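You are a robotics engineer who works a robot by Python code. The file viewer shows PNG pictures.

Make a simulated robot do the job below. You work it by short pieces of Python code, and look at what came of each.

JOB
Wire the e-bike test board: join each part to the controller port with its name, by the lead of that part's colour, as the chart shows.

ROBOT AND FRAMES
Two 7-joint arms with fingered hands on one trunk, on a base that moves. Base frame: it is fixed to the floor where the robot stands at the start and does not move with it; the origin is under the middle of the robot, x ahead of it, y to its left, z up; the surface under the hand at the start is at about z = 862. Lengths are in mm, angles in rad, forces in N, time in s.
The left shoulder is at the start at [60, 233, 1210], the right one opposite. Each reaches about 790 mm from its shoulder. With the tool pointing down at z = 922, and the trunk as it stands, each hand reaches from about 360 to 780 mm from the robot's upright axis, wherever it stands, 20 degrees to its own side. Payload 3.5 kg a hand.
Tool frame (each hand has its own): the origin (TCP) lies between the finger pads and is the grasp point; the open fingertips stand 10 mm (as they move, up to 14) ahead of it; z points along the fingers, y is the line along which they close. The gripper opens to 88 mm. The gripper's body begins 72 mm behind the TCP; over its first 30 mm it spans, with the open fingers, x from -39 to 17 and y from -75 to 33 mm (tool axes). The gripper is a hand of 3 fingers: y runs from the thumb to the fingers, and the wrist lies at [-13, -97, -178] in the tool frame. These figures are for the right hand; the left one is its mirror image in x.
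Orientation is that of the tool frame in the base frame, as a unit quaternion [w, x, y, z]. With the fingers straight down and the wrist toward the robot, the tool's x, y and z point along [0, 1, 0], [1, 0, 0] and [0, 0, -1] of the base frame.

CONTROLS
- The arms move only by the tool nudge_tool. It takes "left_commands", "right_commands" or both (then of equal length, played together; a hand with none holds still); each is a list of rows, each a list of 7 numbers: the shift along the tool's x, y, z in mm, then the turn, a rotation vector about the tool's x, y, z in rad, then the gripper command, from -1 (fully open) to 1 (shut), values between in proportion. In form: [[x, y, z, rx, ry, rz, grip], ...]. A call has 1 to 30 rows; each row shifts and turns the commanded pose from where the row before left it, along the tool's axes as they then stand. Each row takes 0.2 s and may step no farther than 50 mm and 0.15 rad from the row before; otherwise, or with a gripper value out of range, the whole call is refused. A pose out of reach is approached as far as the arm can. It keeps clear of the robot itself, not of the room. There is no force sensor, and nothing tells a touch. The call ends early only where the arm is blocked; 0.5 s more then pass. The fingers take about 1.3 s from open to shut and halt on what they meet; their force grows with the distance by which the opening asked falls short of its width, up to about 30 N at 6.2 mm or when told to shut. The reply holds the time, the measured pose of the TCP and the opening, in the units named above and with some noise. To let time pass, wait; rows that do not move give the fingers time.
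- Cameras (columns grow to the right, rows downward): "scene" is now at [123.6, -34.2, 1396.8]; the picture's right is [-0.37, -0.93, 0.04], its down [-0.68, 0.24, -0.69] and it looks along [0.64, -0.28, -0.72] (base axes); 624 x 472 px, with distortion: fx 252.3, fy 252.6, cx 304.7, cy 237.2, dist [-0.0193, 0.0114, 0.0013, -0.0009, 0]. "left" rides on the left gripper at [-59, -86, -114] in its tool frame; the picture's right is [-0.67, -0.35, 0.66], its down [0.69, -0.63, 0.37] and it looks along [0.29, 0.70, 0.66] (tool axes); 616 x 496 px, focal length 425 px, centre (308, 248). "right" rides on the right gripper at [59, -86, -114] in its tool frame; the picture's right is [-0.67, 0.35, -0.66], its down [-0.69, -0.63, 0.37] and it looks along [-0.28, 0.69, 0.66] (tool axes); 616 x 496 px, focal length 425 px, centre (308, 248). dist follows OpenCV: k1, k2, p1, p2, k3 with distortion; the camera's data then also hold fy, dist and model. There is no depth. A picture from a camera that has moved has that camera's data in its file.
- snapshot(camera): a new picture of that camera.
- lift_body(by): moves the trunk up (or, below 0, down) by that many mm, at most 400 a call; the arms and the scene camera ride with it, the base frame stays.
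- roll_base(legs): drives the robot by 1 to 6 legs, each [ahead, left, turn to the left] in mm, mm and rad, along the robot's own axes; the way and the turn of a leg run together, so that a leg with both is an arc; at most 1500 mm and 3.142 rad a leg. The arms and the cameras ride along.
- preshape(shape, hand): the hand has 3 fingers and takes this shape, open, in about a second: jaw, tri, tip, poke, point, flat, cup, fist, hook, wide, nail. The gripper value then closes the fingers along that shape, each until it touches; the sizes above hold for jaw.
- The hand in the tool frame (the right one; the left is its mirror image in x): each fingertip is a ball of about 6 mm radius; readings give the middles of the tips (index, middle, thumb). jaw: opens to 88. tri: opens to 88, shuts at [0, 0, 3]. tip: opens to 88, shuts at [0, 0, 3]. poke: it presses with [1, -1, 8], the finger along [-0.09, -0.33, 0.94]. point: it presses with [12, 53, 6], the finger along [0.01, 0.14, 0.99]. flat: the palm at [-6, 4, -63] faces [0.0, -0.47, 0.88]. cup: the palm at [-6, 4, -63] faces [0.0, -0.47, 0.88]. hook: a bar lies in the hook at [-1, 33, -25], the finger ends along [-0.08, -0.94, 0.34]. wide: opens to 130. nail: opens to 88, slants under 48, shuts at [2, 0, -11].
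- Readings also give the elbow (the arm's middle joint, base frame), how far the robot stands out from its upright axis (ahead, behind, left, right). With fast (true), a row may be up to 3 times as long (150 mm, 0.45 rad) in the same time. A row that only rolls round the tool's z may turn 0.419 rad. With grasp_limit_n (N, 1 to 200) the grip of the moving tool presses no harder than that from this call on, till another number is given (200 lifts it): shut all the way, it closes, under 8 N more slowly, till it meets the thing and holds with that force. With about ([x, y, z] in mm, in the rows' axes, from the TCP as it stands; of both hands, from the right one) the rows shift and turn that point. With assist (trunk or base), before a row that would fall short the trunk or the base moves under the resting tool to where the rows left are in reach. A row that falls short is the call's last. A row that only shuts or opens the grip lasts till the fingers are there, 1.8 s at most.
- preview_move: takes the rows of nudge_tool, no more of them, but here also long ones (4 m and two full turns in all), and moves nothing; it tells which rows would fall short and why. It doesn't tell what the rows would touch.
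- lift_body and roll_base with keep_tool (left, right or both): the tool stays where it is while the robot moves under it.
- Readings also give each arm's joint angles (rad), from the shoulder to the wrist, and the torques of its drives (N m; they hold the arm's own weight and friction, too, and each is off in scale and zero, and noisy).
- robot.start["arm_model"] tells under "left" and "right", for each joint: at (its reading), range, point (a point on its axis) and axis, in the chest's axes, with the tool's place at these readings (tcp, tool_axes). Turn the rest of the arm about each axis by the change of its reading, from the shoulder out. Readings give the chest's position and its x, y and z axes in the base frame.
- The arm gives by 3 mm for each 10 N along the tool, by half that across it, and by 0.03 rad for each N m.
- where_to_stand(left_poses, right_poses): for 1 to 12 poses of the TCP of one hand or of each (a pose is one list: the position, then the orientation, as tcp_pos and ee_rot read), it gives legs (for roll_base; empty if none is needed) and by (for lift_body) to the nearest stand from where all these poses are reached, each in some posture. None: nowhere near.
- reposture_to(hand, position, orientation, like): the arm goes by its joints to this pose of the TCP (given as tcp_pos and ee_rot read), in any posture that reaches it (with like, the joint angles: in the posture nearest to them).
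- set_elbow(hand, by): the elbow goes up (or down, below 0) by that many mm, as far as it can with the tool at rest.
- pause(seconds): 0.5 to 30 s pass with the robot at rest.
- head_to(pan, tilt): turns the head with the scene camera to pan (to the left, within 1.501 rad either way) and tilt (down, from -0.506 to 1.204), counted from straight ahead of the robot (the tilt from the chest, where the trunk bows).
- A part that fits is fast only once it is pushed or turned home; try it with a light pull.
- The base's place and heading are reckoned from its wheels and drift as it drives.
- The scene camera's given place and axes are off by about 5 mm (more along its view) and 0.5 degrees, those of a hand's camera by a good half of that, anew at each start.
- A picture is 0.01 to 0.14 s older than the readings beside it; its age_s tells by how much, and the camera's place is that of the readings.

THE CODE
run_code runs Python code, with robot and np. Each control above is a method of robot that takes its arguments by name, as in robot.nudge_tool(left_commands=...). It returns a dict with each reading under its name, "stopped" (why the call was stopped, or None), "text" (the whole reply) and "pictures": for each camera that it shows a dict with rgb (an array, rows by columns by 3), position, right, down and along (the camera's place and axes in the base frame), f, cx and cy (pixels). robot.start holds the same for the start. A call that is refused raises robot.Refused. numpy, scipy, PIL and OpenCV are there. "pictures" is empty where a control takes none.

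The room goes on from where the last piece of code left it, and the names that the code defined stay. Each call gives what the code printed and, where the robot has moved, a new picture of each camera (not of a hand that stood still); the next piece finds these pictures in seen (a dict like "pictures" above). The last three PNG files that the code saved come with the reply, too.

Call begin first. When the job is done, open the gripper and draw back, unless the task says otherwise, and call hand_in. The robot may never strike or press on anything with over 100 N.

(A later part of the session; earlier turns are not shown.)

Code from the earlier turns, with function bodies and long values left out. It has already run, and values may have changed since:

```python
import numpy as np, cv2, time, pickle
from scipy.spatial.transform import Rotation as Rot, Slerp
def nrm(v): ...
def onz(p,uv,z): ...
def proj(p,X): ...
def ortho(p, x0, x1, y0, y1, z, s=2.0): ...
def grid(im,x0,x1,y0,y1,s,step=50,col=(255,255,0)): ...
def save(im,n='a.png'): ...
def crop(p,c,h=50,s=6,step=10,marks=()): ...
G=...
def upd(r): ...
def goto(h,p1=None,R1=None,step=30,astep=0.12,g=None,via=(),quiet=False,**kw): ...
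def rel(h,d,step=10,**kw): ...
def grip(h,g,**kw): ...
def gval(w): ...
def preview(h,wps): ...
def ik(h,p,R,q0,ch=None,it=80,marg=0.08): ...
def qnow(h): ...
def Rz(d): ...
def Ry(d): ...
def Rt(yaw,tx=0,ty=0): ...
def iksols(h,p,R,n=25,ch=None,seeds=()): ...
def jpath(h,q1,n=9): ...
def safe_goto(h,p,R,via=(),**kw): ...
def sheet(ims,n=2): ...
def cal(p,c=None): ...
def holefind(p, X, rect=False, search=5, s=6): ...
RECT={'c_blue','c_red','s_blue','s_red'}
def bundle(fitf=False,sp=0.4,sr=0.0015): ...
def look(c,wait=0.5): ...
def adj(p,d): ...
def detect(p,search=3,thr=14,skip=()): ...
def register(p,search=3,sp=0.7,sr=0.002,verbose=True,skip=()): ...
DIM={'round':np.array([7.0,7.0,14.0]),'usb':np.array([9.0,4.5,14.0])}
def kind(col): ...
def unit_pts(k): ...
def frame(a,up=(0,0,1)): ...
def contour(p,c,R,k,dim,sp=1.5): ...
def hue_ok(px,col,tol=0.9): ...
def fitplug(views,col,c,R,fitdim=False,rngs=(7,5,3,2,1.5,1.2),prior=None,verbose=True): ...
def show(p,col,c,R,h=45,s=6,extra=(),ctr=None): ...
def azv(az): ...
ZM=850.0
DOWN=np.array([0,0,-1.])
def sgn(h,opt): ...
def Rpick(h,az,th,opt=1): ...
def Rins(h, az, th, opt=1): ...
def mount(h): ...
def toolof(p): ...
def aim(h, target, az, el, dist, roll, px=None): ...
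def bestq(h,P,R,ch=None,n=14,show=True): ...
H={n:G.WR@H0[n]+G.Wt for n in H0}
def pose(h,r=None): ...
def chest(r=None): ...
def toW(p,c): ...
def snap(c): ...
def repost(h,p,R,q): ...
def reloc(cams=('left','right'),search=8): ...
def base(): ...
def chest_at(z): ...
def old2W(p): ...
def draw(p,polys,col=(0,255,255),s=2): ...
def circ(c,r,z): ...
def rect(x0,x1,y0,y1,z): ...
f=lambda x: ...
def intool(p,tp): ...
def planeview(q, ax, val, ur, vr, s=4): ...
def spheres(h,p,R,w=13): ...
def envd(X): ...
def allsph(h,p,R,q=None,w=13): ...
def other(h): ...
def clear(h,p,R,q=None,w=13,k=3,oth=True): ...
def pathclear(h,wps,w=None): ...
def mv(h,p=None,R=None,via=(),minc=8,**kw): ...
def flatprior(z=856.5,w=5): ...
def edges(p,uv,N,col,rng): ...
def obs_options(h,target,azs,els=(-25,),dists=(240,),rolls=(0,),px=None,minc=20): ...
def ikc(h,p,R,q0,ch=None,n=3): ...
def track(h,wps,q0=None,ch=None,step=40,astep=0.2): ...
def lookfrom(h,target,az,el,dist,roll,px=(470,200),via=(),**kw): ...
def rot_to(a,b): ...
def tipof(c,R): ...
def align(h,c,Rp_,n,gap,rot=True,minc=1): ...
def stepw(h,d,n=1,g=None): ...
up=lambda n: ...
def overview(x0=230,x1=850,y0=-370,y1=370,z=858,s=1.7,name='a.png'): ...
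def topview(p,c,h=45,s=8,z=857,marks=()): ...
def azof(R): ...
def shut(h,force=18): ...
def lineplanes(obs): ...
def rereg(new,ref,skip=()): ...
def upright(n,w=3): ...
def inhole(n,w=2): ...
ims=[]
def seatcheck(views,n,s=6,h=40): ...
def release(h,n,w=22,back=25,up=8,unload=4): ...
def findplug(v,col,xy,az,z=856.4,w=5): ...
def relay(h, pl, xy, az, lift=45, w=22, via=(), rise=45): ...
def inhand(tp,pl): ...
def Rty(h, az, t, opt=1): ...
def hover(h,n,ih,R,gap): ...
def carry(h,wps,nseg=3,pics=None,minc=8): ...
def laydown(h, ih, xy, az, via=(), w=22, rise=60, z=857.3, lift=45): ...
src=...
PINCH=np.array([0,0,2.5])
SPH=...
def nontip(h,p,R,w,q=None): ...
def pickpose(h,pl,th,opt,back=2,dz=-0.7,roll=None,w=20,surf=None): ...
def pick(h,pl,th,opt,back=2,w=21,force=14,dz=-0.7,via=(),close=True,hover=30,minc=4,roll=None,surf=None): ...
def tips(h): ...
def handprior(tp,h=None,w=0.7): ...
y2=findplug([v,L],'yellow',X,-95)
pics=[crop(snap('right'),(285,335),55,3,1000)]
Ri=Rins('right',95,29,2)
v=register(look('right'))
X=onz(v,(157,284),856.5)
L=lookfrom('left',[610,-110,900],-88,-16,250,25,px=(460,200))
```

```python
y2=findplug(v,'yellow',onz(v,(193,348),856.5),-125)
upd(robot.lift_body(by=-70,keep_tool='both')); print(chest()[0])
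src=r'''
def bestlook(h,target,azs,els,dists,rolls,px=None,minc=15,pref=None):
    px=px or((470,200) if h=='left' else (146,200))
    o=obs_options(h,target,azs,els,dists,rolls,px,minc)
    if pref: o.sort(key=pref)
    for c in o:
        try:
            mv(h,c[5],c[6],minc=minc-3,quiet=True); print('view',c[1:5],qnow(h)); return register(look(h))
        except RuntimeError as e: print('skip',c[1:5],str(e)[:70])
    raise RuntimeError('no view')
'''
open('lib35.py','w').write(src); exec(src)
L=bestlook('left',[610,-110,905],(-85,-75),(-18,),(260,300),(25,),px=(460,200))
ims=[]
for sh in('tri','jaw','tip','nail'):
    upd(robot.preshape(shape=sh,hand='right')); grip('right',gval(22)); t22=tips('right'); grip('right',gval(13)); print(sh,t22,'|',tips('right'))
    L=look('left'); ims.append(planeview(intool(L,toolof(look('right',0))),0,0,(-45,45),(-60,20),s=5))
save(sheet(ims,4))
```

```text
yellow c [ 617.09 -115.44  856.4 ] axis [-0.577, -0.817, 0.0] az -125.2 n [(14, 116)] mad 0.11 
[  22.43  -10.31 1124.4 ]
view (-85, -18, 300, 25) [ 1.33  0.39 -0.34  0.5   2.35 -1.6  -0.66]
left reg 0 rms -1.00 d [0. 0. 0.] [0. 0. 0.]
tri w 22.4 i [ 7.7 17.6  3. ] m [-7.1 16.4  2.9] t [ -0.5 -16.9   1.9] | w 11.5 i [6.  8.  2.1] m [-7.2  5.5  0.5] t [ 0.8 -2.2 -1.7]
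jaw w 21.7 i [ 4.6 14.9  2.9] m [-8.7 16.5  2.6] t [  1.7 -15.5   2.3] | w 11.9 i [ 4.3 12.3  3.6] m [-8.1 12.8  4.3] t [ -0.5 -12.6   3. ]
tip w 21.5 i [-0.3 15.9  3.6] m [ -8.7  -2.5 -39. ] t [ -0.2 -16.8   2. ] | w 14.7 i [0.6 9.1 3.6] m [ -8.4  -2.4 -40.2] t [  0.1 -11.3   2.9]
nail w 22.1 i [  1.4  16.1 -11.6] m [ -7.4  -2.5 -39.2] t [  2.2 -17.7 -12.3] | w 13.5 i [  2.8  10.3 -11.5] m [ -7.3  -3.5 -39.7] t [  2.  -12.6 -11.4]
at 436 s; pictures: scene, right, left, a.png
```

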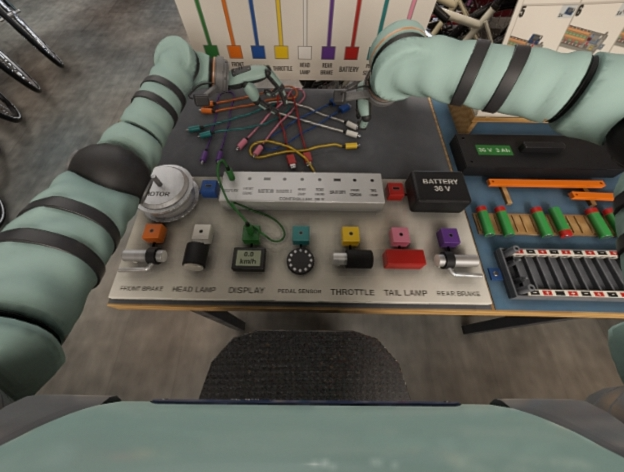

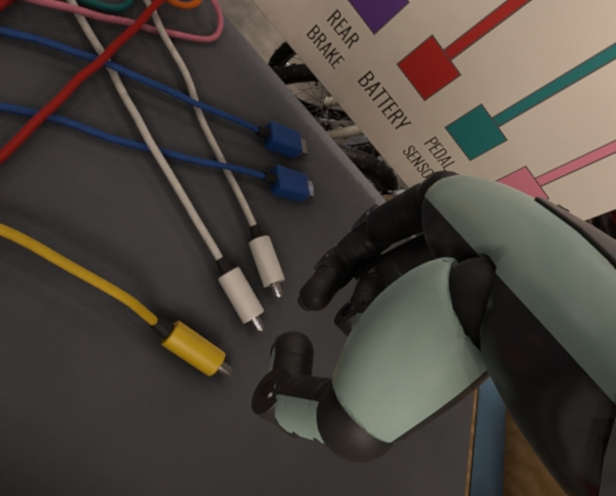

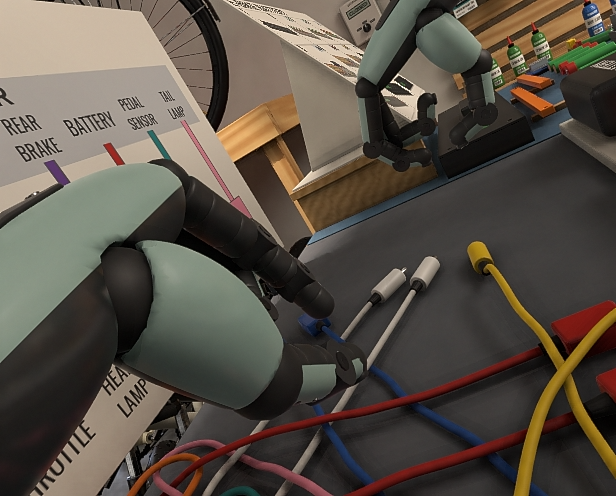

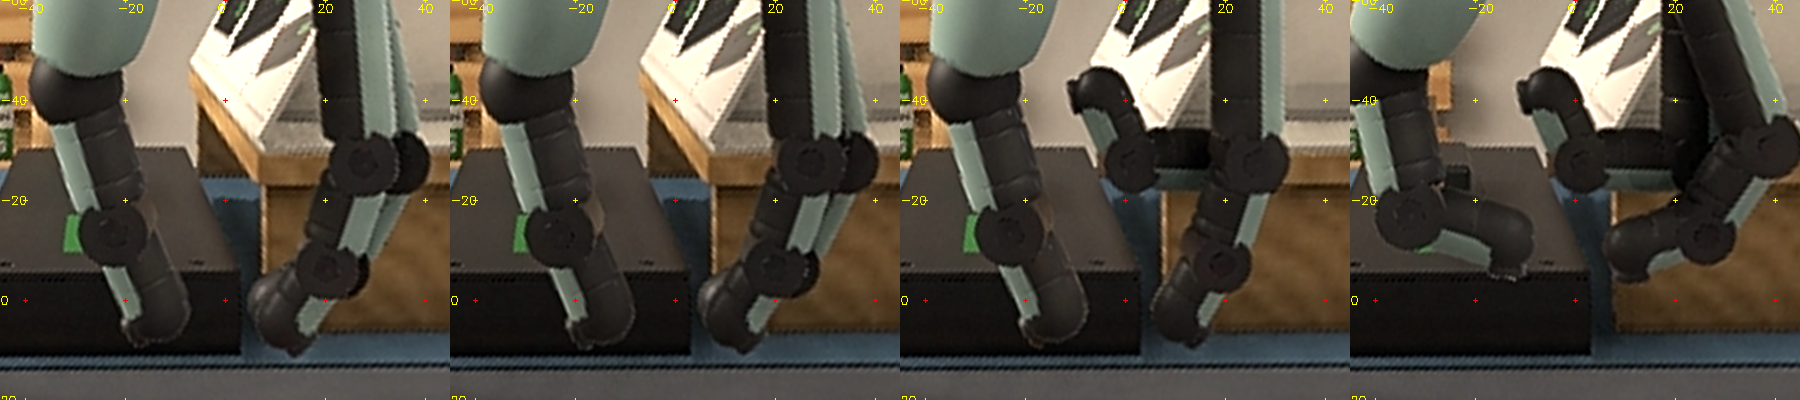

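```python
src=r'''
SPH_TRI=list(SPH)
SPH_TIP=[('ttip',0,-12,2.2,6.2,-1),('tdip',0,-21,-16,8,-.7),('tmcp',2,-30,-42,10,-.3),('thenar',8,-25,-62,15,0),('itip',0,12,3.2,6.2,1),('idip',3,18,-11,7,.8),('ipip',7,26,-30,8,.5),('imcp',10,27,-72,9,0),('mdip',-8,2,-30,8,0),('mpip',-8,26,-30,8,0),('mmcp',-8,27,-72,9,0)]+SPH[12:]
def spheres(h,p,R,w=13):
    SP=SPH_TIP if G.last[h+'_shape'] in('tip','nail') else SPH_TRI
    S=np.array([s[1:] for s in SP],float); L=S[:,:3].copy(); L[:,1]+=S[:,4]*(w-13)/2
    if h=='left': L[:,0]*=-1
    return p+L@R.T,S[:,3],[s[0] for s in SP]
def shape(h,sh,w=21):
    if G.last[h+'_shape']!=sh: upd(robot.preshape(shape=sh,hand=h))
    grip(h,gval(w))
def midtips(h):
    ft=np.array(G.last[h+'_fingertips']); return (ft[0]+ft[2])/2 if G.last[h+'_shape'] in('tip','nail') else ((ft[0]+ft[1])/2+ft[2])/2
def handprior(tp,h=None,w=0.7):
    t,R=tp; m=midtips(h or G.h)
    def f(c,Rp_):
        cl=R.T@(c-t); a=R.T@Rp_[:,2]; d=m-cl; d=d-a*(d@a); return np.r_[d*w*[.3,1,.3],a[1]*8*w]
    return f
'''
open('lib36.py','w').write(src); exec(src)
shape('right','tip')
v=register(look('right')); y2=findplug(v,'yellow',y2[0],-125)
pick('right',y2,0,2,force=6,dz=0.5,roll=0,back=0)
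p,R=pose('right'); goto('right',p+[0,0,15],R,step=5); Q=Rz(-88-azof(y2[1])); goto('right',[610,-118,p[2]+20],Q@R,astep=0.06)
ims=[]; pl=(pose('right')[0]+[0,0,-4],frame(azv(-88)))
for F in(6,10,15,22,30):
    grip('right',1,grasp_limit_n=F); L=look('left',1.0); v=look('right',0); tp=toolof(v)
    if G.last['right_grip_width']<2: print('lost'); break
    pl=fitplug([L,v],'yellow',*pl,verbose=False); print(F,tips('right')); inhand(tp,pl)
    ims.append(planeview(intool(L,tp),0,0,(-35,35),(-45,20),s=5))
save(sheet(ims,5))
```

```text
right reg 0 rms -1.00 d [0. 0. 0.] [0. 0. 0.]
yellow c [ 617.16 -116.04  856.4 ] axis [-0.55, -0.835, -0.0] az -123.4 n [(15, 116)] mad 0.19 
clear [(31.7, 'ipip', 'table'), (31.7, 'mpip', 'table'), (41.7, 'tmcp', 'table')]
right at [ 618.11 -115.35  888.9 ] err [ 0.95  0.69 -0.8 ] ang 0.007 w 18.3
   q [ 1.64  0.67 -1.46  1.46  1.51 -1.8   2.37] clr (30.3, 'itip', 'table')
down err [ 1.18  0.52 -0.1 ] [[-0.4, 15.5, 3.9], [-7.0, -3.9, -39.0], [0.7, -16.9, 3.3]]
width 7.4 [[0.0, 9.8, 2.9], [-7.4, -3.0, -44.2], [0.3, -11.5, 2.9]]
right at [ 618.14 -114.84  874.  ] err [ 0.73 -0.21 -0.2 ] ang 0.000 w 7.0
right at [ 608.71 -118.3   879.5 ] err [-1.29 -0.3   0.3 ] ang 0.007 w 7.0
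6 w 7.0 i [0.9 9.7 3.3] m [ -7.   -1.9 -48.3] t [ -0.2 -10.6   3.5]
   in hand: theta 2.3  ytilt 14.4  pinch behind centre 2.1  offset [ 0.39  1.68 -1.04]
10 w 7.2 i [1.2 9.1 2.9] m [ -7.   -1.9 -48.3] t [ -0.2 -10.6   3.5]
   in hand: theta 1.2  ytilt 13.2  pinch behind centre 2.4  offset [ 0.42  1.88 -0.9 ]
15 w 6.2 i [2.4 8.8 4.1] m [ -7.   -1.9 -48.3] t [ 0.  -9.9  3.7]
   in hand: theta 4.2  ytilt 9.5  pinch behind centre 1.6  offset [ 0.16  1.41 -1.1 ]
22 w 5.7 i [1.6 8.2 2.9] m [ -7.   -1.9 -48.3] t [  1.8 -10.2   3.2]
   in hand: theta 0.2  ytilt 3.8  pinch behind centre 2.0  offset [ 0.07  1.19 -1.26]
lost
at 461 s; pictures: scene, right, a.png
```

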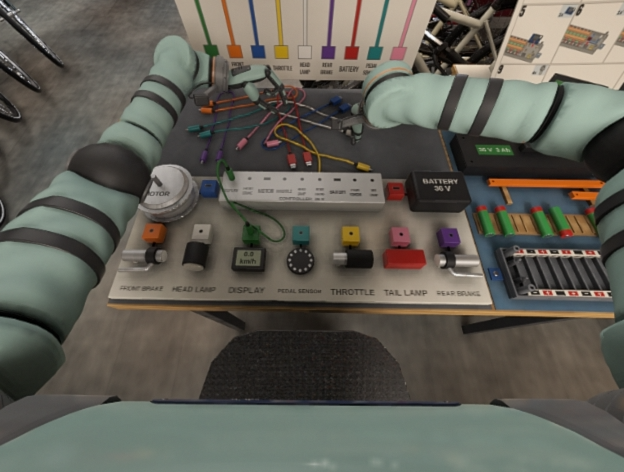

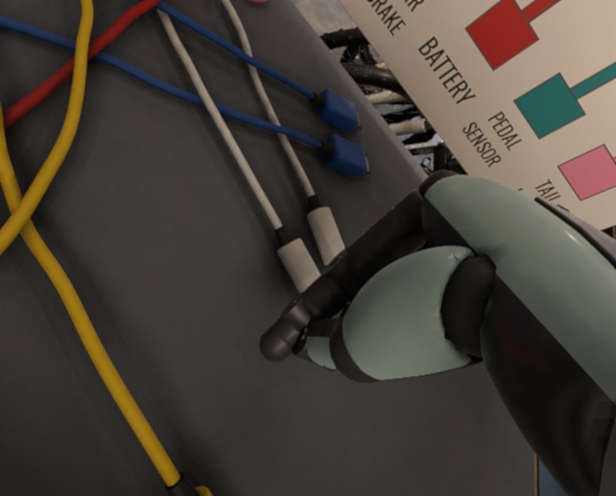

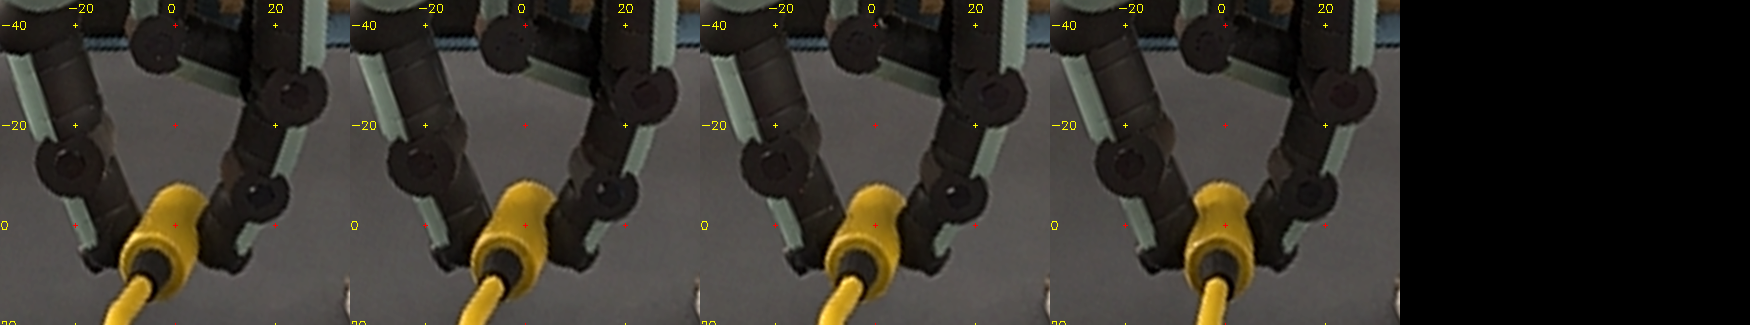

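```python
grip('right',gval(22),grasp_limit_n=10)
mv('left',pose('left')[0]+[-60,80,90],None)
mv('right',[590,-120,990],Rt(40,25,0))
upd(robot.lift_body(by=50,keep_tool='both')); print(chest()[0])
v=register(look('right'))
save(grid(ortho(v,470,720,-220,180,857,3),470,720,-220,180,3))
```

```text
left at [ 593.31  135.65 1024.2 ] err [-2.99  1.31  1.6 ] ang 0.000 w 12.1
   q [ 1.11  0.72 -0.28  1.18  2.46 -1.63 -0.24] clr (28.2, 'arm8', 'axle')
right at [ 589.76 -119.87  989.  ] err [-0.24  0.13 -1.  ] ang 0.007 w 19.2
   q [ 1.74  0.77 -1.27  1.23  2.17 -1.71  0.66] clr (41.0, 'itip', 'table')
[   5.01  -10.58 1174.2 ]
right reg 0 rms -1.00 d [0. 0. 0.] [0. 0. 0.]
at 468 s; pictures: scene, right, left, a.png
```

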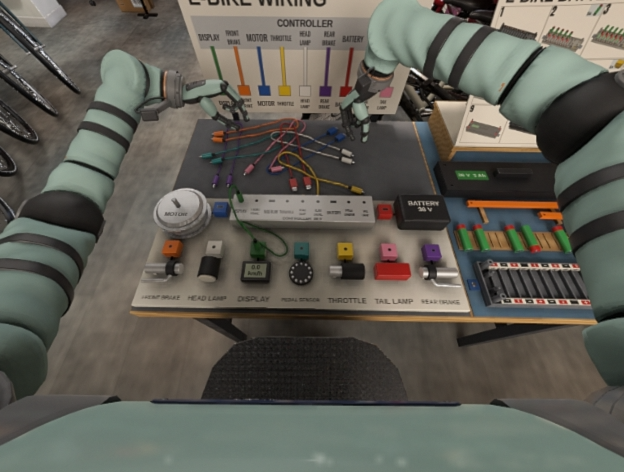

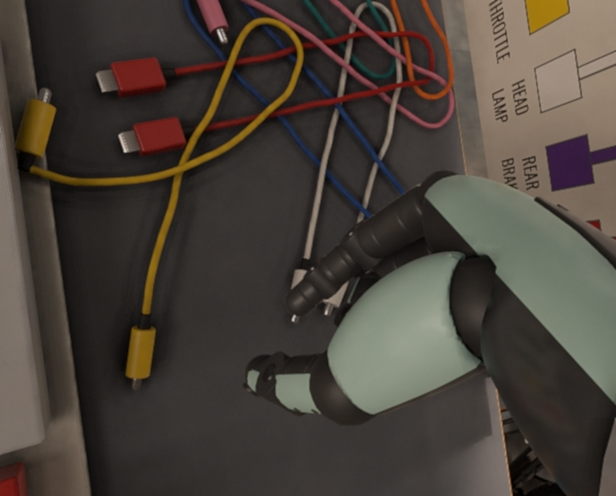

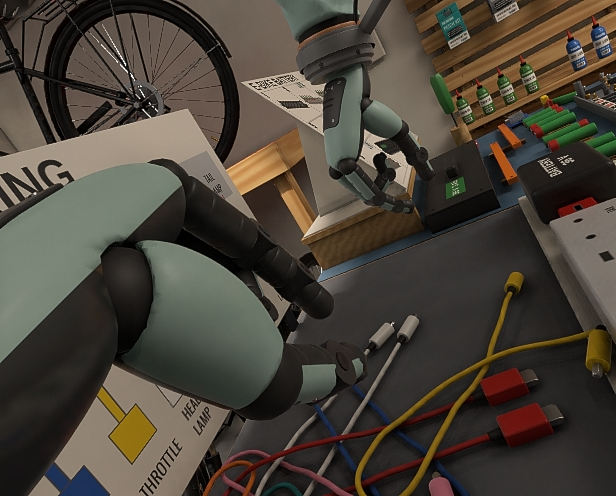

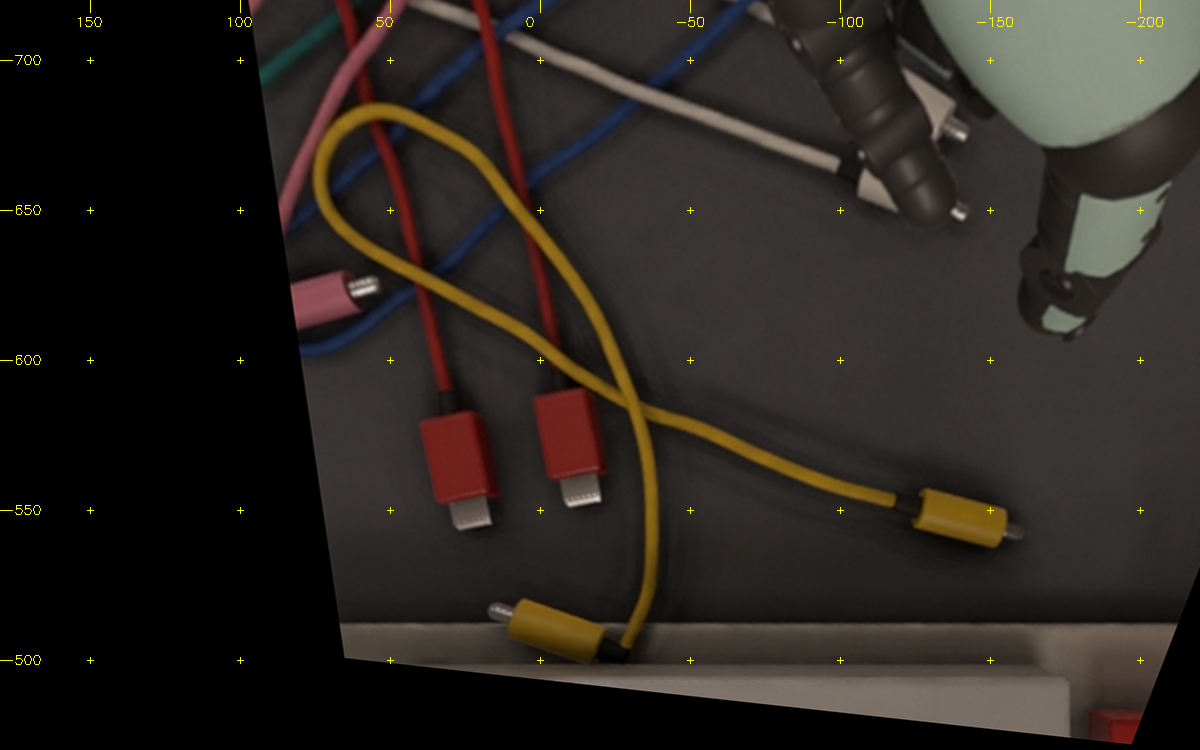

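```python
y2=findplug(v,'yellow',(547,-140),-103)
mv('left',[480,250,1060],Rt(-70,10,-10))
shape('right','tri')
pick('right',y2,0,2,force=9,dz=0,roll=0,back=0)
y2=relay('right',y2,(625,-215),-80,rise=75,lift=25)
shape('right','tip')
v=register(look('right')); y2=findplug(v,'yellow',y2[0],-85); save(show(v,'yellow',*y2))
for th in(35,40,45): p,R=pickpose('right',y2,th,2,roll=0); print(th,nontip('right',p,R,21))
```

```text
yellow c [ 547.02 -140.28  856.41] axis [-0.246, -0.969, -0.0] az -104.2 n [(83, 96)] mad 0.26 
left at [ 479.36  249.52 1059.5 ] err [-0.64 -0.48 -0.5 ] ang 0.003 w 12.1
   q [ 1.11  1.15 -0.58  1.59  2.47 -1.96  0.17] clr (116.3, 'ttip', 'rel_c_green')
clear [(10.8, 'tmcp', 'ctrl'), (22.1, 'thenar', 'ctrl'), (30.8, 'ipip', 'table')]
right at [ 548.96 -141.05  889.  ] err [ 1.94 -0.77  0.2 ] ang 0.008 w 19.3
   q [ 1.45  0.84 -1.54  1.77  1.21 -1.5   2.16] clr (20.0, 'tdip', 'ctrl')
down err [-1.94 -1.17  1.5 ] [[7.1, 15.9, 5.2], [-8.7, 17.2, 3.6], [0.3, -16.8, 3.0]]
width 6.5 [[8.7, 9.6, 3.8], [-7.4, 9.4, 3.8], [0.2, -11.2, 2.7]]
right at [ 622.95 -216.28  886.8 ] err [-0.81  0.67  1.21] ang 0.007 w 6.6
   q [ 1.39  0.96 -1.5   1.45  1.26 -0.87  1.15] clr (25.5, 'itip', 'table')
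right at [ 624.85 -216.13  860.1 ] err [ 1.09  0.82 -0.49] ang 0.005 w 6.6
right reg 0 rms -1.00 d [0. 0. 0.] [0. 0. 0.]
yellow c [ 621.88 -215.62  856.42] axis [0.07, -0.998, -0.001] az -86.0 n [(104, 117)] mad 0.25 
35 [(8.9, 'cam', 'ctrl'), (20.5, 'ipip', 'table'), (24.5, 'lens', 'ctrl')]
40 [(0.1, 'cam', 'ctrl'), (18.2, 'ipip', 'table'), (19.5, 'lens', 'ctrl')]
45 [(-5.9, 'cam', 'ctrl'), (15.8, 'ipip', 'table'), (17.3, 'lens', 'ctrl')]
at 494 s; pictures: scene, right, left, a.png
```

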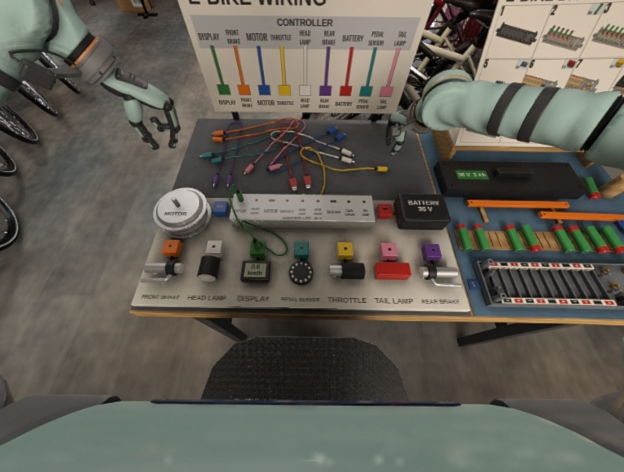

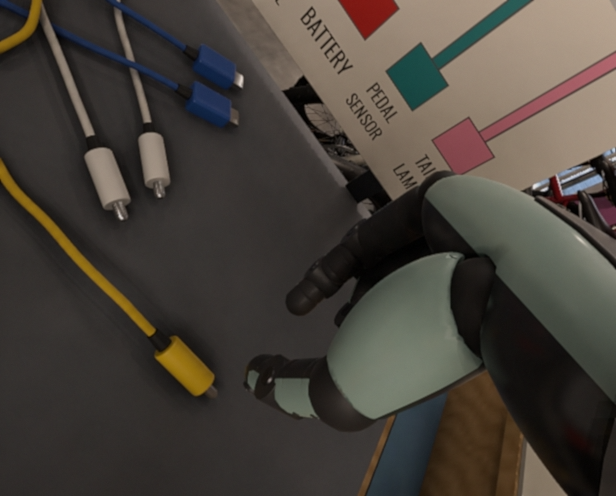

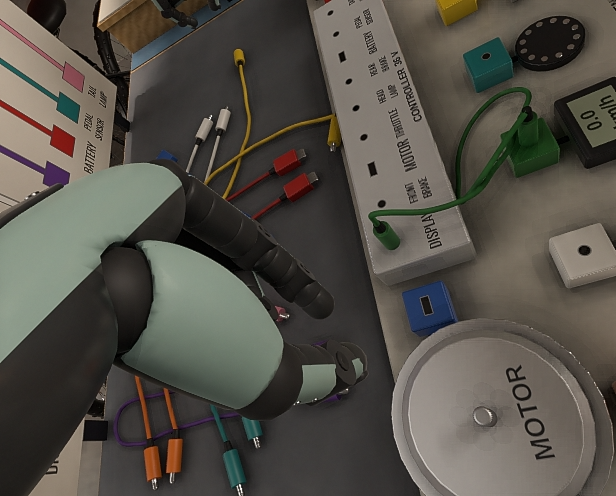

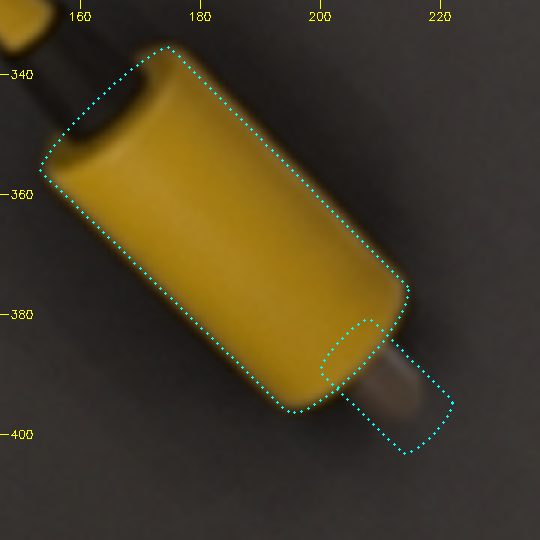

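```python
src=r'''
def held(h,col,guess,views=(),w=0.7,verbose=True):
    G.h=h; v=register(look(h),verbose=False); tp=toolof(v)
    pl=fitplug([v]+list(views),col,tp[0]+tp[1]@guess[0],tp[1]@guess[1],prior=handprior(tp,h,w),verbose=verbose)
    t,R=tp; c=R.T@(pl[0]-t); Rl=R.T@pl[1]; a=Rl[:,2]; d=c-midtips(h); al=d@a; off=d-al*a; out=nrm(np.array([0,0,1.])-a*a[2])
    print('   theta %.1f ytilt %.1f  tips behind centre %.1f  outward %.1f  y %.1f | %s'%(np.degrees(np.arctan2(a[2],abs(a[0]))),np.degrees(np.arcsin(a[1])),al,off@out,off[1],tips(h)))
    return (c,Rl),pl,v
def guess_ih(h,pl):
    p,R=pose(h); return R.T@(pl[0]-p),R.T@pl[1]
'''
open('lib37.py','w').write(src); exec(src)
pick('right',y2,37,2,force=11,dz=-1.0,roll=0,back=1,minc=3)
ih=guess_ih('right',y2)
stepw('right',[0,0,22],5)
ih,pl,v=held('right','yellow',ih); save(show(v,'yellow',*pl,h=55))
```

```text
clear [(5.0, 'cam', 'ctrl'), (19.3, 'ipip', 'table'), (22.1, 'lens', 'ctrl')]
right at [ 623.61 -213.57  886.9 ] err [ 1.91 -0.45 -0.66] ang 0.007 w 24.6
   q [ 1.55  0.67 -1.72  1.38  1.18 -1.56  1.53] clr (28.8, 'itip', 'table')
down err [2.34 0.81 2.24] [[0.4, 15.9, 3.1], [-8.0, -3.1, -39.1], [0.0, -17.8, 2.2]]
width 16.7 [[1.2, 10.9, 2.4], [-6.3, -2.6, -47.9], [-0.2, -10.2, 1.7]]
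yellow c [ 623.04 -219.63  879.47] axis [0.049, -0.987, -0.153] az -87.2 n [(44, 128)] mad 0.10 
   theta 45.6 ytilt -0.9  tips behind centre 3.3  outward -1.7  y -0.0 | w 12.5 i [ 1.  10.7  3.5] m [ -7.   -1.  -49.4] t [  0.  -10.8   2. ]
at 502 s; pictures: scene, right, a.png
```

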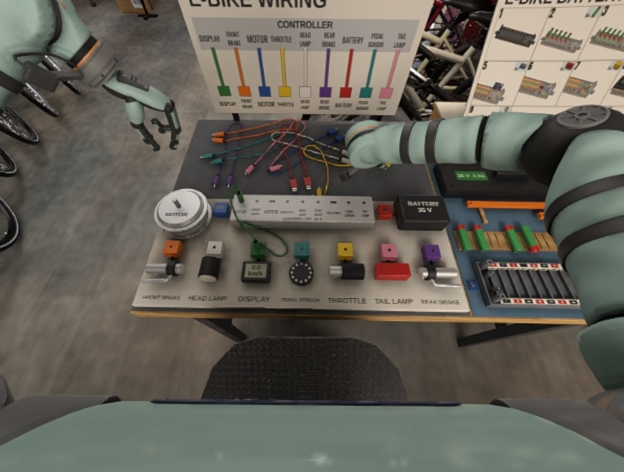

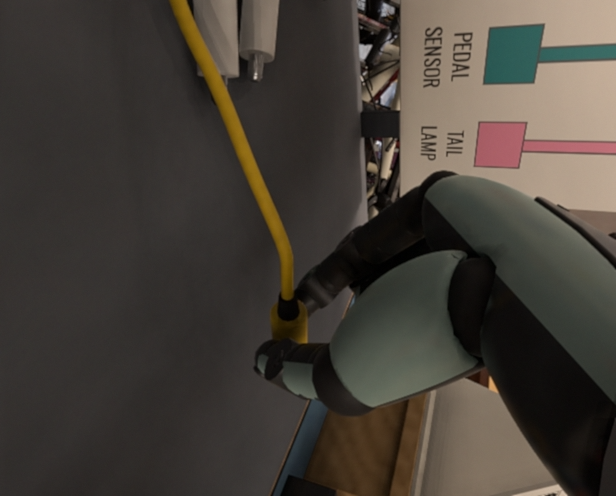

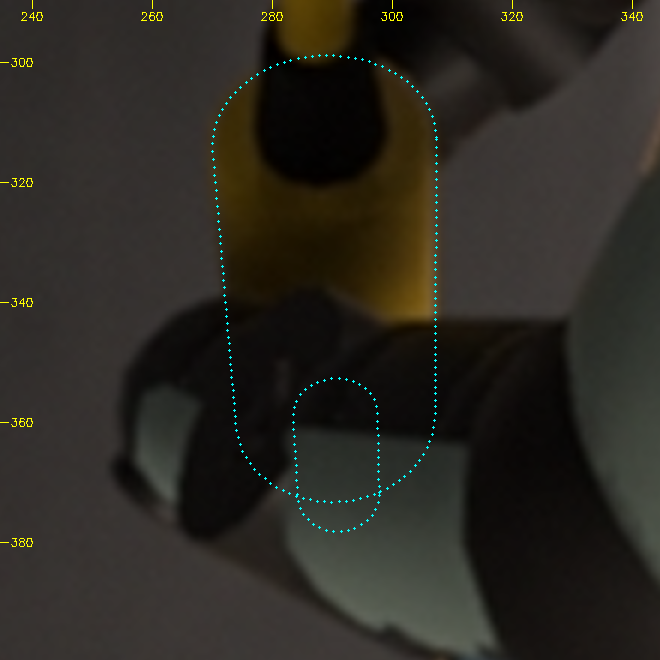

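```python
src=r'''
def carry2(h,col,ih,wps,minc=8,pics=None):
    for p1,R1 in wps:
        mv(h,p1,R1,step=15,astep=0.08,quiet=True,minc=minc)
        if G.last[h+'_grip_width']<2.5: raise RuntimeError('lost')
        print(pose(h)[0].round(),end=''); ih,pl,v=held(h,col,ih,verbose=False); G.ih=ih; G.pl=pl
        if pics is not None: pics.append(show(v,col,*pl,h=55,s=3))
        if G.last[h+'_grip_width']<2.5: raise RuntimeError('lost')
    return ih,pl,v
'''
open('lib38.py','w').write(src); exec(src)
pics=[]
try: ih,pl,v=carry2('right','yellow',ih,[([615,-190,940],Rt(10,0,-35)),([600,-140,960],Rt(40,0,-30)),([570,-80,965],Rt(55,0,-5)),([530,-20,965],Rt(55,0,22)),([485,30,955],Rt(55,0,44))],pics=pics)
finally: save(sheet(pics,5))
print(qnow('right'))
```

```text
[ 614. -189.  938.]   theta 45.8 ytilt 2.5  tips behind centre 3.5  outward -1.1  y 1.0 | w 12.5 i [ 1.  10.7  3.5] m [ -7.   -1.  -49.4] t [  0.  -10.8   2. ]
[ 601. -140.  962.]   theta 42.2 ytilt 5.5  tips behind centre 0.6  outward -2.0  y -0.4 | w 12.4 i [ 1.  10.7  3.5] m [ -7.   -1.  -49.4] t [  0.  -10.8   2. ]
[567. -79. 965.]   theta 38.7 ytilt 4.8  tips behind centre 0.1  outward -2.3  y -0.9 | w 12.4 i [ 1.  10.7  3.5] m [ -7.   -1.  -49.4] t [  0.  -10.8   2. ]
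[529. -20. 965.]   theta 38.0 ytilt 6.1  tips behind centre -0.3  outward -2.5  y -1.2 | w 12.4 i [ 1.  10.7  3.5] m [ -7.   -1.  -49.4] t [  0.  -10.8   2. ]
[487.  27. 954.]   theta 39.3 ytilt 1.9  tips behind centre 3.6  outward -0.4  y 1.3 | w 9.5 i [0.7 9.8 2.6] m [ -7.2  -1.5 -48.2] t [  1.4 -10.8   1.9]
[ 1.33  0.65 -1.24  1.32  2.52 -1.01  0.12]
at 513 s; pictures: scene, right, a.png
```

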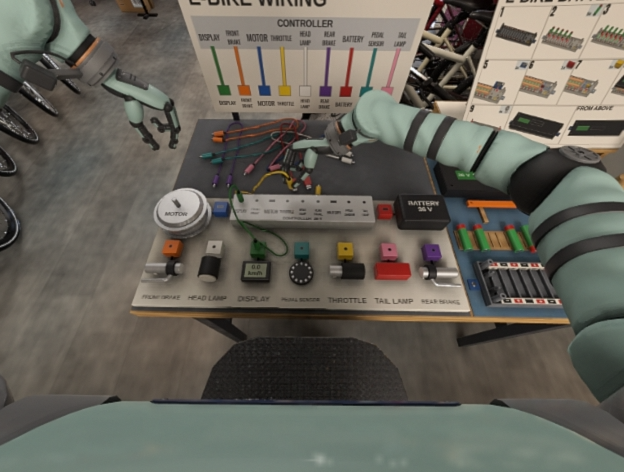

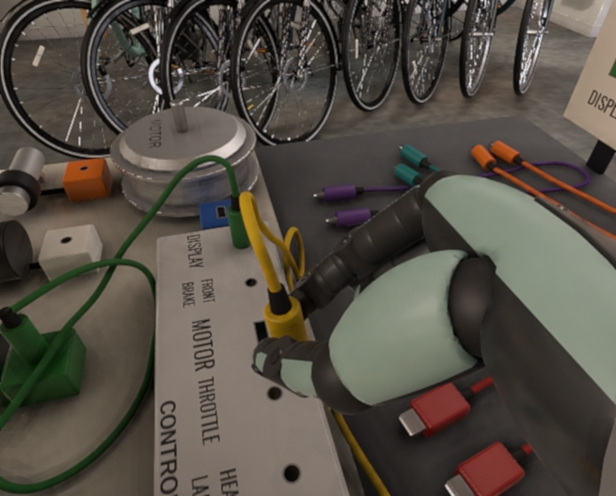

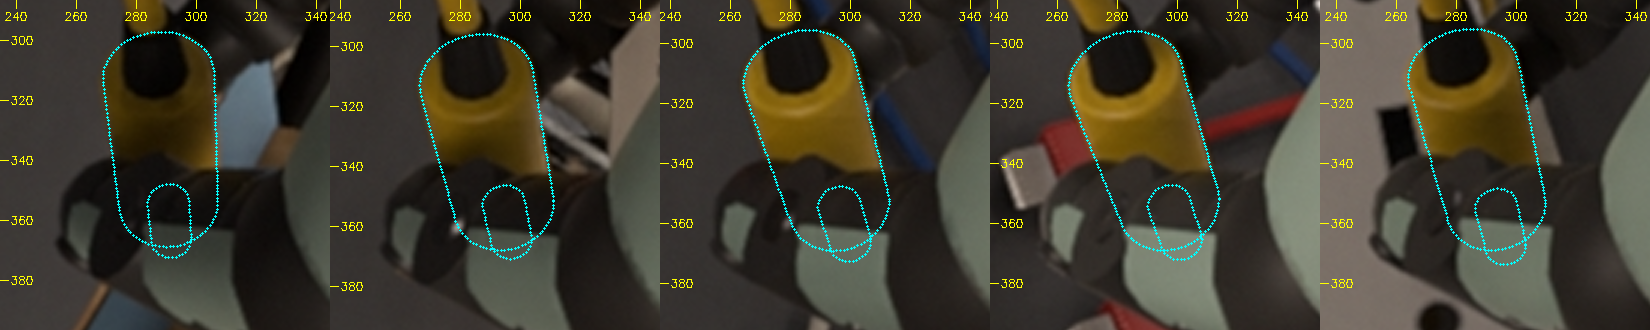

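```python
src=r'''
def report(n,pl):
    e=tipof(*pl)-H[n]; print('tip-hole',e,'lean %.1f'%np.degrees(np.arccos(-pl[1][2,2])),pl[1][:2,2],'xdir %.1f'%np.degrees(np.arctan2(pl[1][1,0],pl[1][0,0]))); return e
def views2(h,n,pl,L,skip=None):
    v=register(look(h,0),verbose=False,skip=skip or ()); G.h=h; tp=toolof(v)
    pl=fitplug(list(L)+[v],n[2:],*pl,prior=handprior(tp,h,0.15),verbose=False); report(n,pl); return pl,v
'''
open('lib39.py','w').write(src); exec(src)
n='c_yellow'
pl=align('right',*pl,n,12)
T=H[n]+[0,0,28]
L1=bestlook('left',T,(-98,-92),(-32,),(240,),(25,))
L2=bestlook('left',T,(-45,-52),(-28,),(240,),(30,))
pl,v=views2('right',n,pl,[L1,L2])
save(sheet([show(x,'yellow',*pl,50,5,extra=[H[n]]) for x in(L1,L2,v)],3))
```

```text
view (-98, -32, 240, 25) [ 1.04  0.62 -0.44  1.05  2.41 -1.8  -0.42]
left reg 4 rms 0.25 d [-0.34  1.05  0.15] [-0.97 -1.55  1.46]
view (-45, -28, 240, 30) [ 0.31  0.81 -0.21  2.22  1.24 -1.07  0.52]
left reg 7 rms 0.05 d [ 1.37 -0.24  0.5 ] [-0.31  0.78 -0.19]
tip-hole [ 1.41 -4.14 12.95] lean 7.3 [ 0.09 -0.09] xdir 55.1
at 519 s; pictures: scene, right, left, a.png
```

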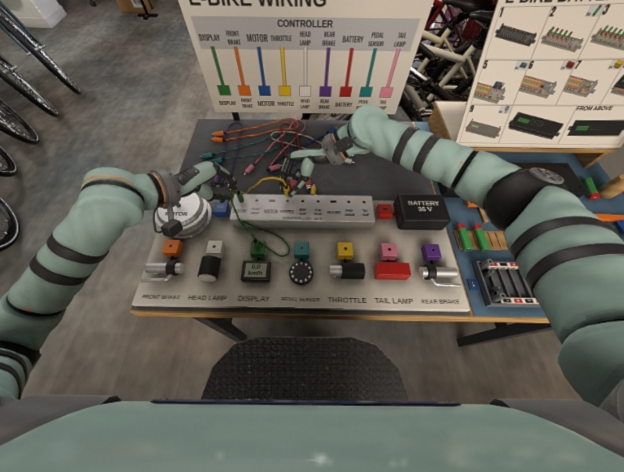

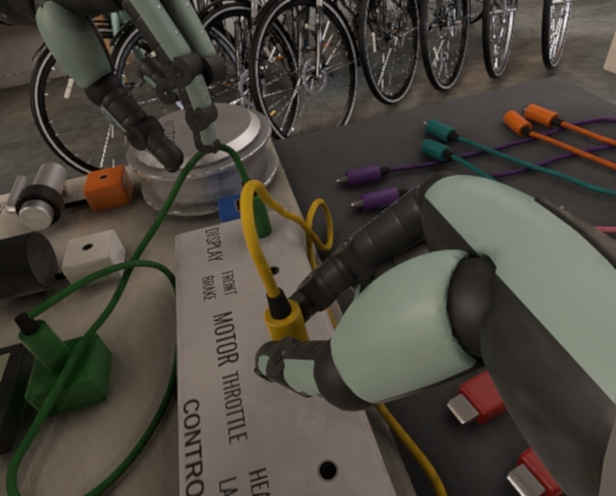

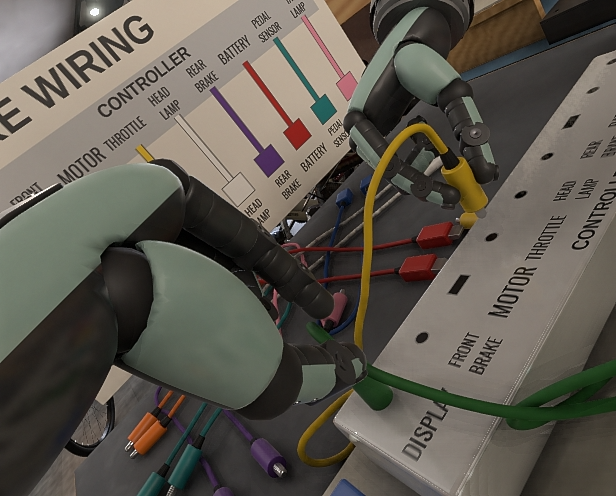

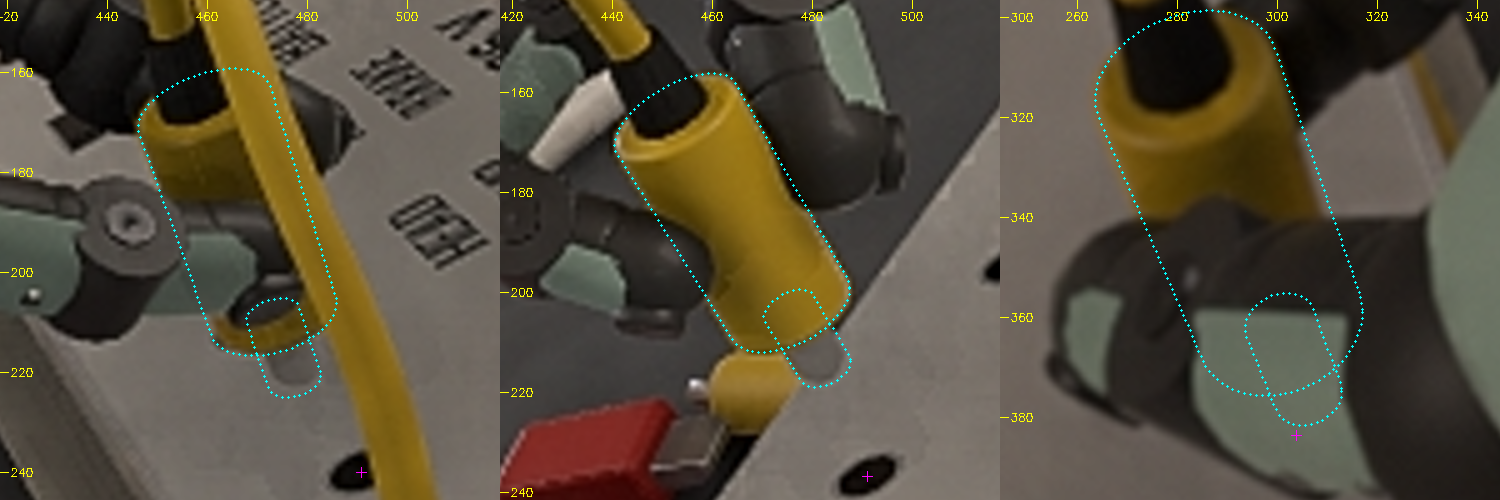

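```python
src=r'''
def correct(h,n,pl,gap,frac=1.0,maxrot=True):
    # relative correction from the commanded pose: turn about the tip and shift the tip over the hole
    p,R=pose(h); c,Rp_=pl; rv=Rot.from_matrix(rot_to(Rp_[:,2],DOWN)).as_rotvec()*frac
    if n in RECT:
        x=Rot.from_rotvec(rv).as_matrix()@Rp_[:,0]; a=np.arctan2(x[1],x[0])-np.pi/2; a=(a+np.pi/2)%np.pi-np.pi/2; rv=(Rot.from_rotvec([0,0,-a*frac])*Rot.from_rotvec(rv)).as_rotvec()
    Q=Rot.from_rotvec(rv).as_matrix(); tip=tipof(c,Rp_); tn=H[n]+[0,0,gap]; pn=tn+Q@(p-tip)
    c_=clear(h,pn,Q@R,None,13,k=1)[0]
    if c_[0]<-1: raise RuntimeError('clearance %s'%(c_,))
    goto(h,pn,Q@R,step=4,astep=0.04,quiet=True); return tn+Q@(c-tip),Q@Rp_
'''
open('lib40.py','w').write(src); exec(src)
pl=correct('right',n,pl,3.5,0.7)
L2=register(look('left'),skip=[n]); 
L1=bestlook('left',T+[0,0,10],(-85,-80),(-32,),(240,),(25,))
pl,v=views2('right',n,pl,[L1,L2])
save(sheet([show(x,'yellow',*pl,50,5,extra=[H[n]]) for x in(L1,L2,v)],3))
```

```text
left reg 6 rms 0.06 d [ 1.34 -0.2   0.49] [-0.18  0.96 -0.14]
view (-85, -32, 240, 25) [ 0.86  0.78 -0.42  1.41  2.26 -1.5  -0.27]
left reg 6 rms 0.10 d [-1.06  0.85  0.44] [-3.39 -0.6  -0.94]
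tip-hole [-0.34  1.2   4.4 ] lean 0.4 [0.01 0.  ] xdir 59.0
at 523 s; pictures: scene, right, left, a.png
```

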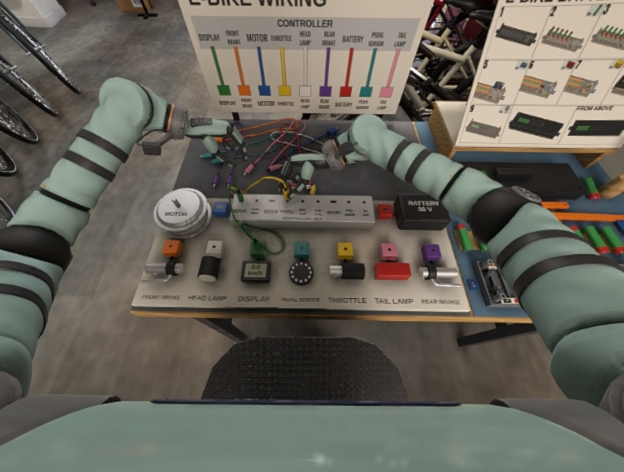

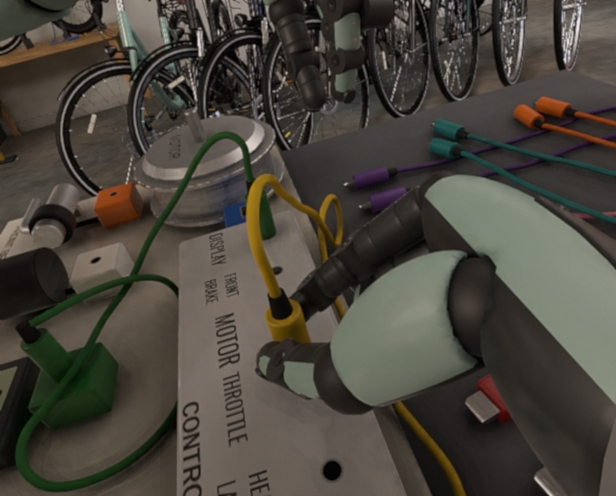

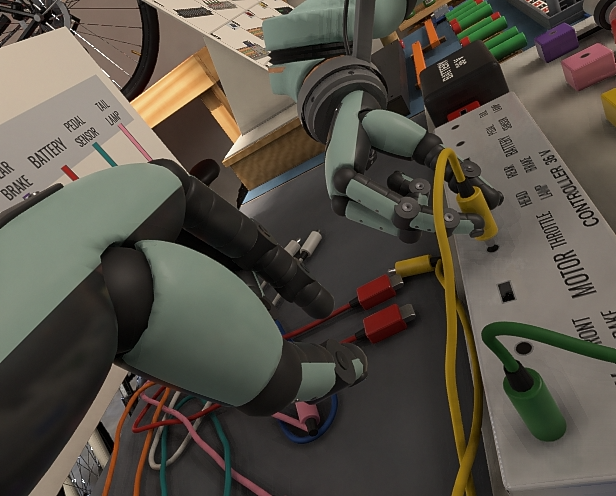

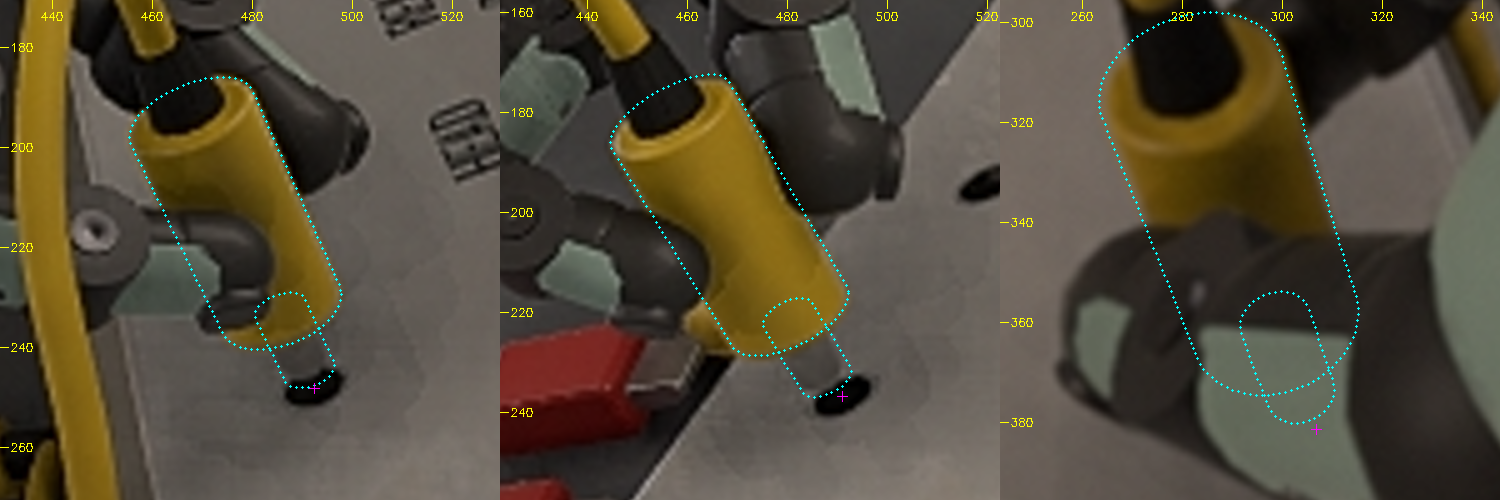

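```python
src=r'''
def track_fit(h,n,pl,ref,z0,inh):
    o=ref['cam']; L=rereg(look(o),ref,[n]); v=register(look(h,0),skip=[n],verbose=False); p=pose(h)[0]
    best=None
    for dz in((p[2]-z0),(p[2]-z0)*0.4):
        c0=pl[0]+[0,0,dz]; R0=pl[1]
        def pr(c,R):
            r=np.r_[(R[:2,2]-R0[:2,2])*25,(c-c0)*0.5]
            return np.r_[r,inhole(n,1.5)(c,R)] if inh else r
        c,R=fitplug([L,v],n[2:],c0,R0,rngs=(3,2,1.5),prior=pr,verbose=False)
        sc=0
        for x in(L,v):
            Lc,N=contour(x,c,R,kind(n[2:]),DIM[kind(n[2:])]); t,ok=edges(x,proj(x,c+(Lc*DIM[kind(n[2:])])@R.T),N,n[2:],1.2); sc+=(ok*np.exp(-t**2)).sum()
        if best is None or sc>best[0]: best=(sc,c,R)
    return (best[1],best[2]),L,v,p
def enter(h,n,pl,ref,pics,depth=2.5):
    e=tipof(*pl)-H[n]; z0=pose(h)[0][2]
    d=np.array([-e[0],-e[1],min(0,1.8-e[2])]); stepw(h,d,2); pl=(pl[0]+[d[0],d[1],0],pl[1])
    pl,L,v,p=track_fit(h,n,pl,ref,z0,False); e=report(n,pl); pics.append(show(L,n[2:],*pl,40,4,extra=[H[n]]))
    d=np.array([-e[0]*.7,-e[1]*.7,0])
    if np.linalg.norm(d)>0.4: stepw(h,d); pl=(pl[0]+d,pl[1])
    stepw(h,[0,0,-depth-e[2]],3); pl,L,v,p=track_fit(h,n,pl,ref,p[2],False); e=report(n,pl); pics.append(show(L,n[2:],*pl,40,4,extra=[H[n]]))
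    return pl
def push(h,n,pl,ref,pics,force=16,maxn=7,st=2.5):
    grip(h,1,grasp_limit_n=force); p=pose(h)[0]; zc=p[2]
    for k in range(maxn):
        e=pl[0]-H[n]; d=np.r_[np.clip(-e[:2]*0.7,-1.2,1.2),-st]; stepw(h,d,2); zc-=st
        pl,L,v,p=track_fit(h,n,(pl[0]+[d[0]*.5,d[1]*.5,0],pl[1]),ref,p[2],True); gap=pl[0][2]-14-H[n][2]
        print('gap %.1f lean %.1f top'%(gap,np.degrees(np.arccos(-pl[1][2,2]))),(pl[0]-H[n])[:2],'z %.1f over %.1f'%(p[2],p[2]-zc),tips(h)); pics.append(show(L,n[2:],*pl,40,4,extra=[H[n]]))
        if gap<0.3 or G.last[h+'_grip_width']<2.5 or p[2]-zc>9 or pl[1][2,2]>-0.97: break
    G.over=p[2]-zc
    return pl
'''
open('lib41.py','w').write(src); exec(src)
pics=[]
try:
    pl=enter('right',n,pl,L1,pics)
    if (tipof(*pl)-H[n])[2]<-1: pl=push('right',n,pl,L1,pics)
finally: save(sheet(pics,5))
```

```text
tip-hole [0.29 0.34 1.66] lean 0.6 [ 0.01 -0.01] xdir 59.1
tip-hole [0.01 1.58 0.95] lean 1.3 [ 0.01 -0.02] xdir 59.7
at 526 s; pictures: scene, right, a.png
```

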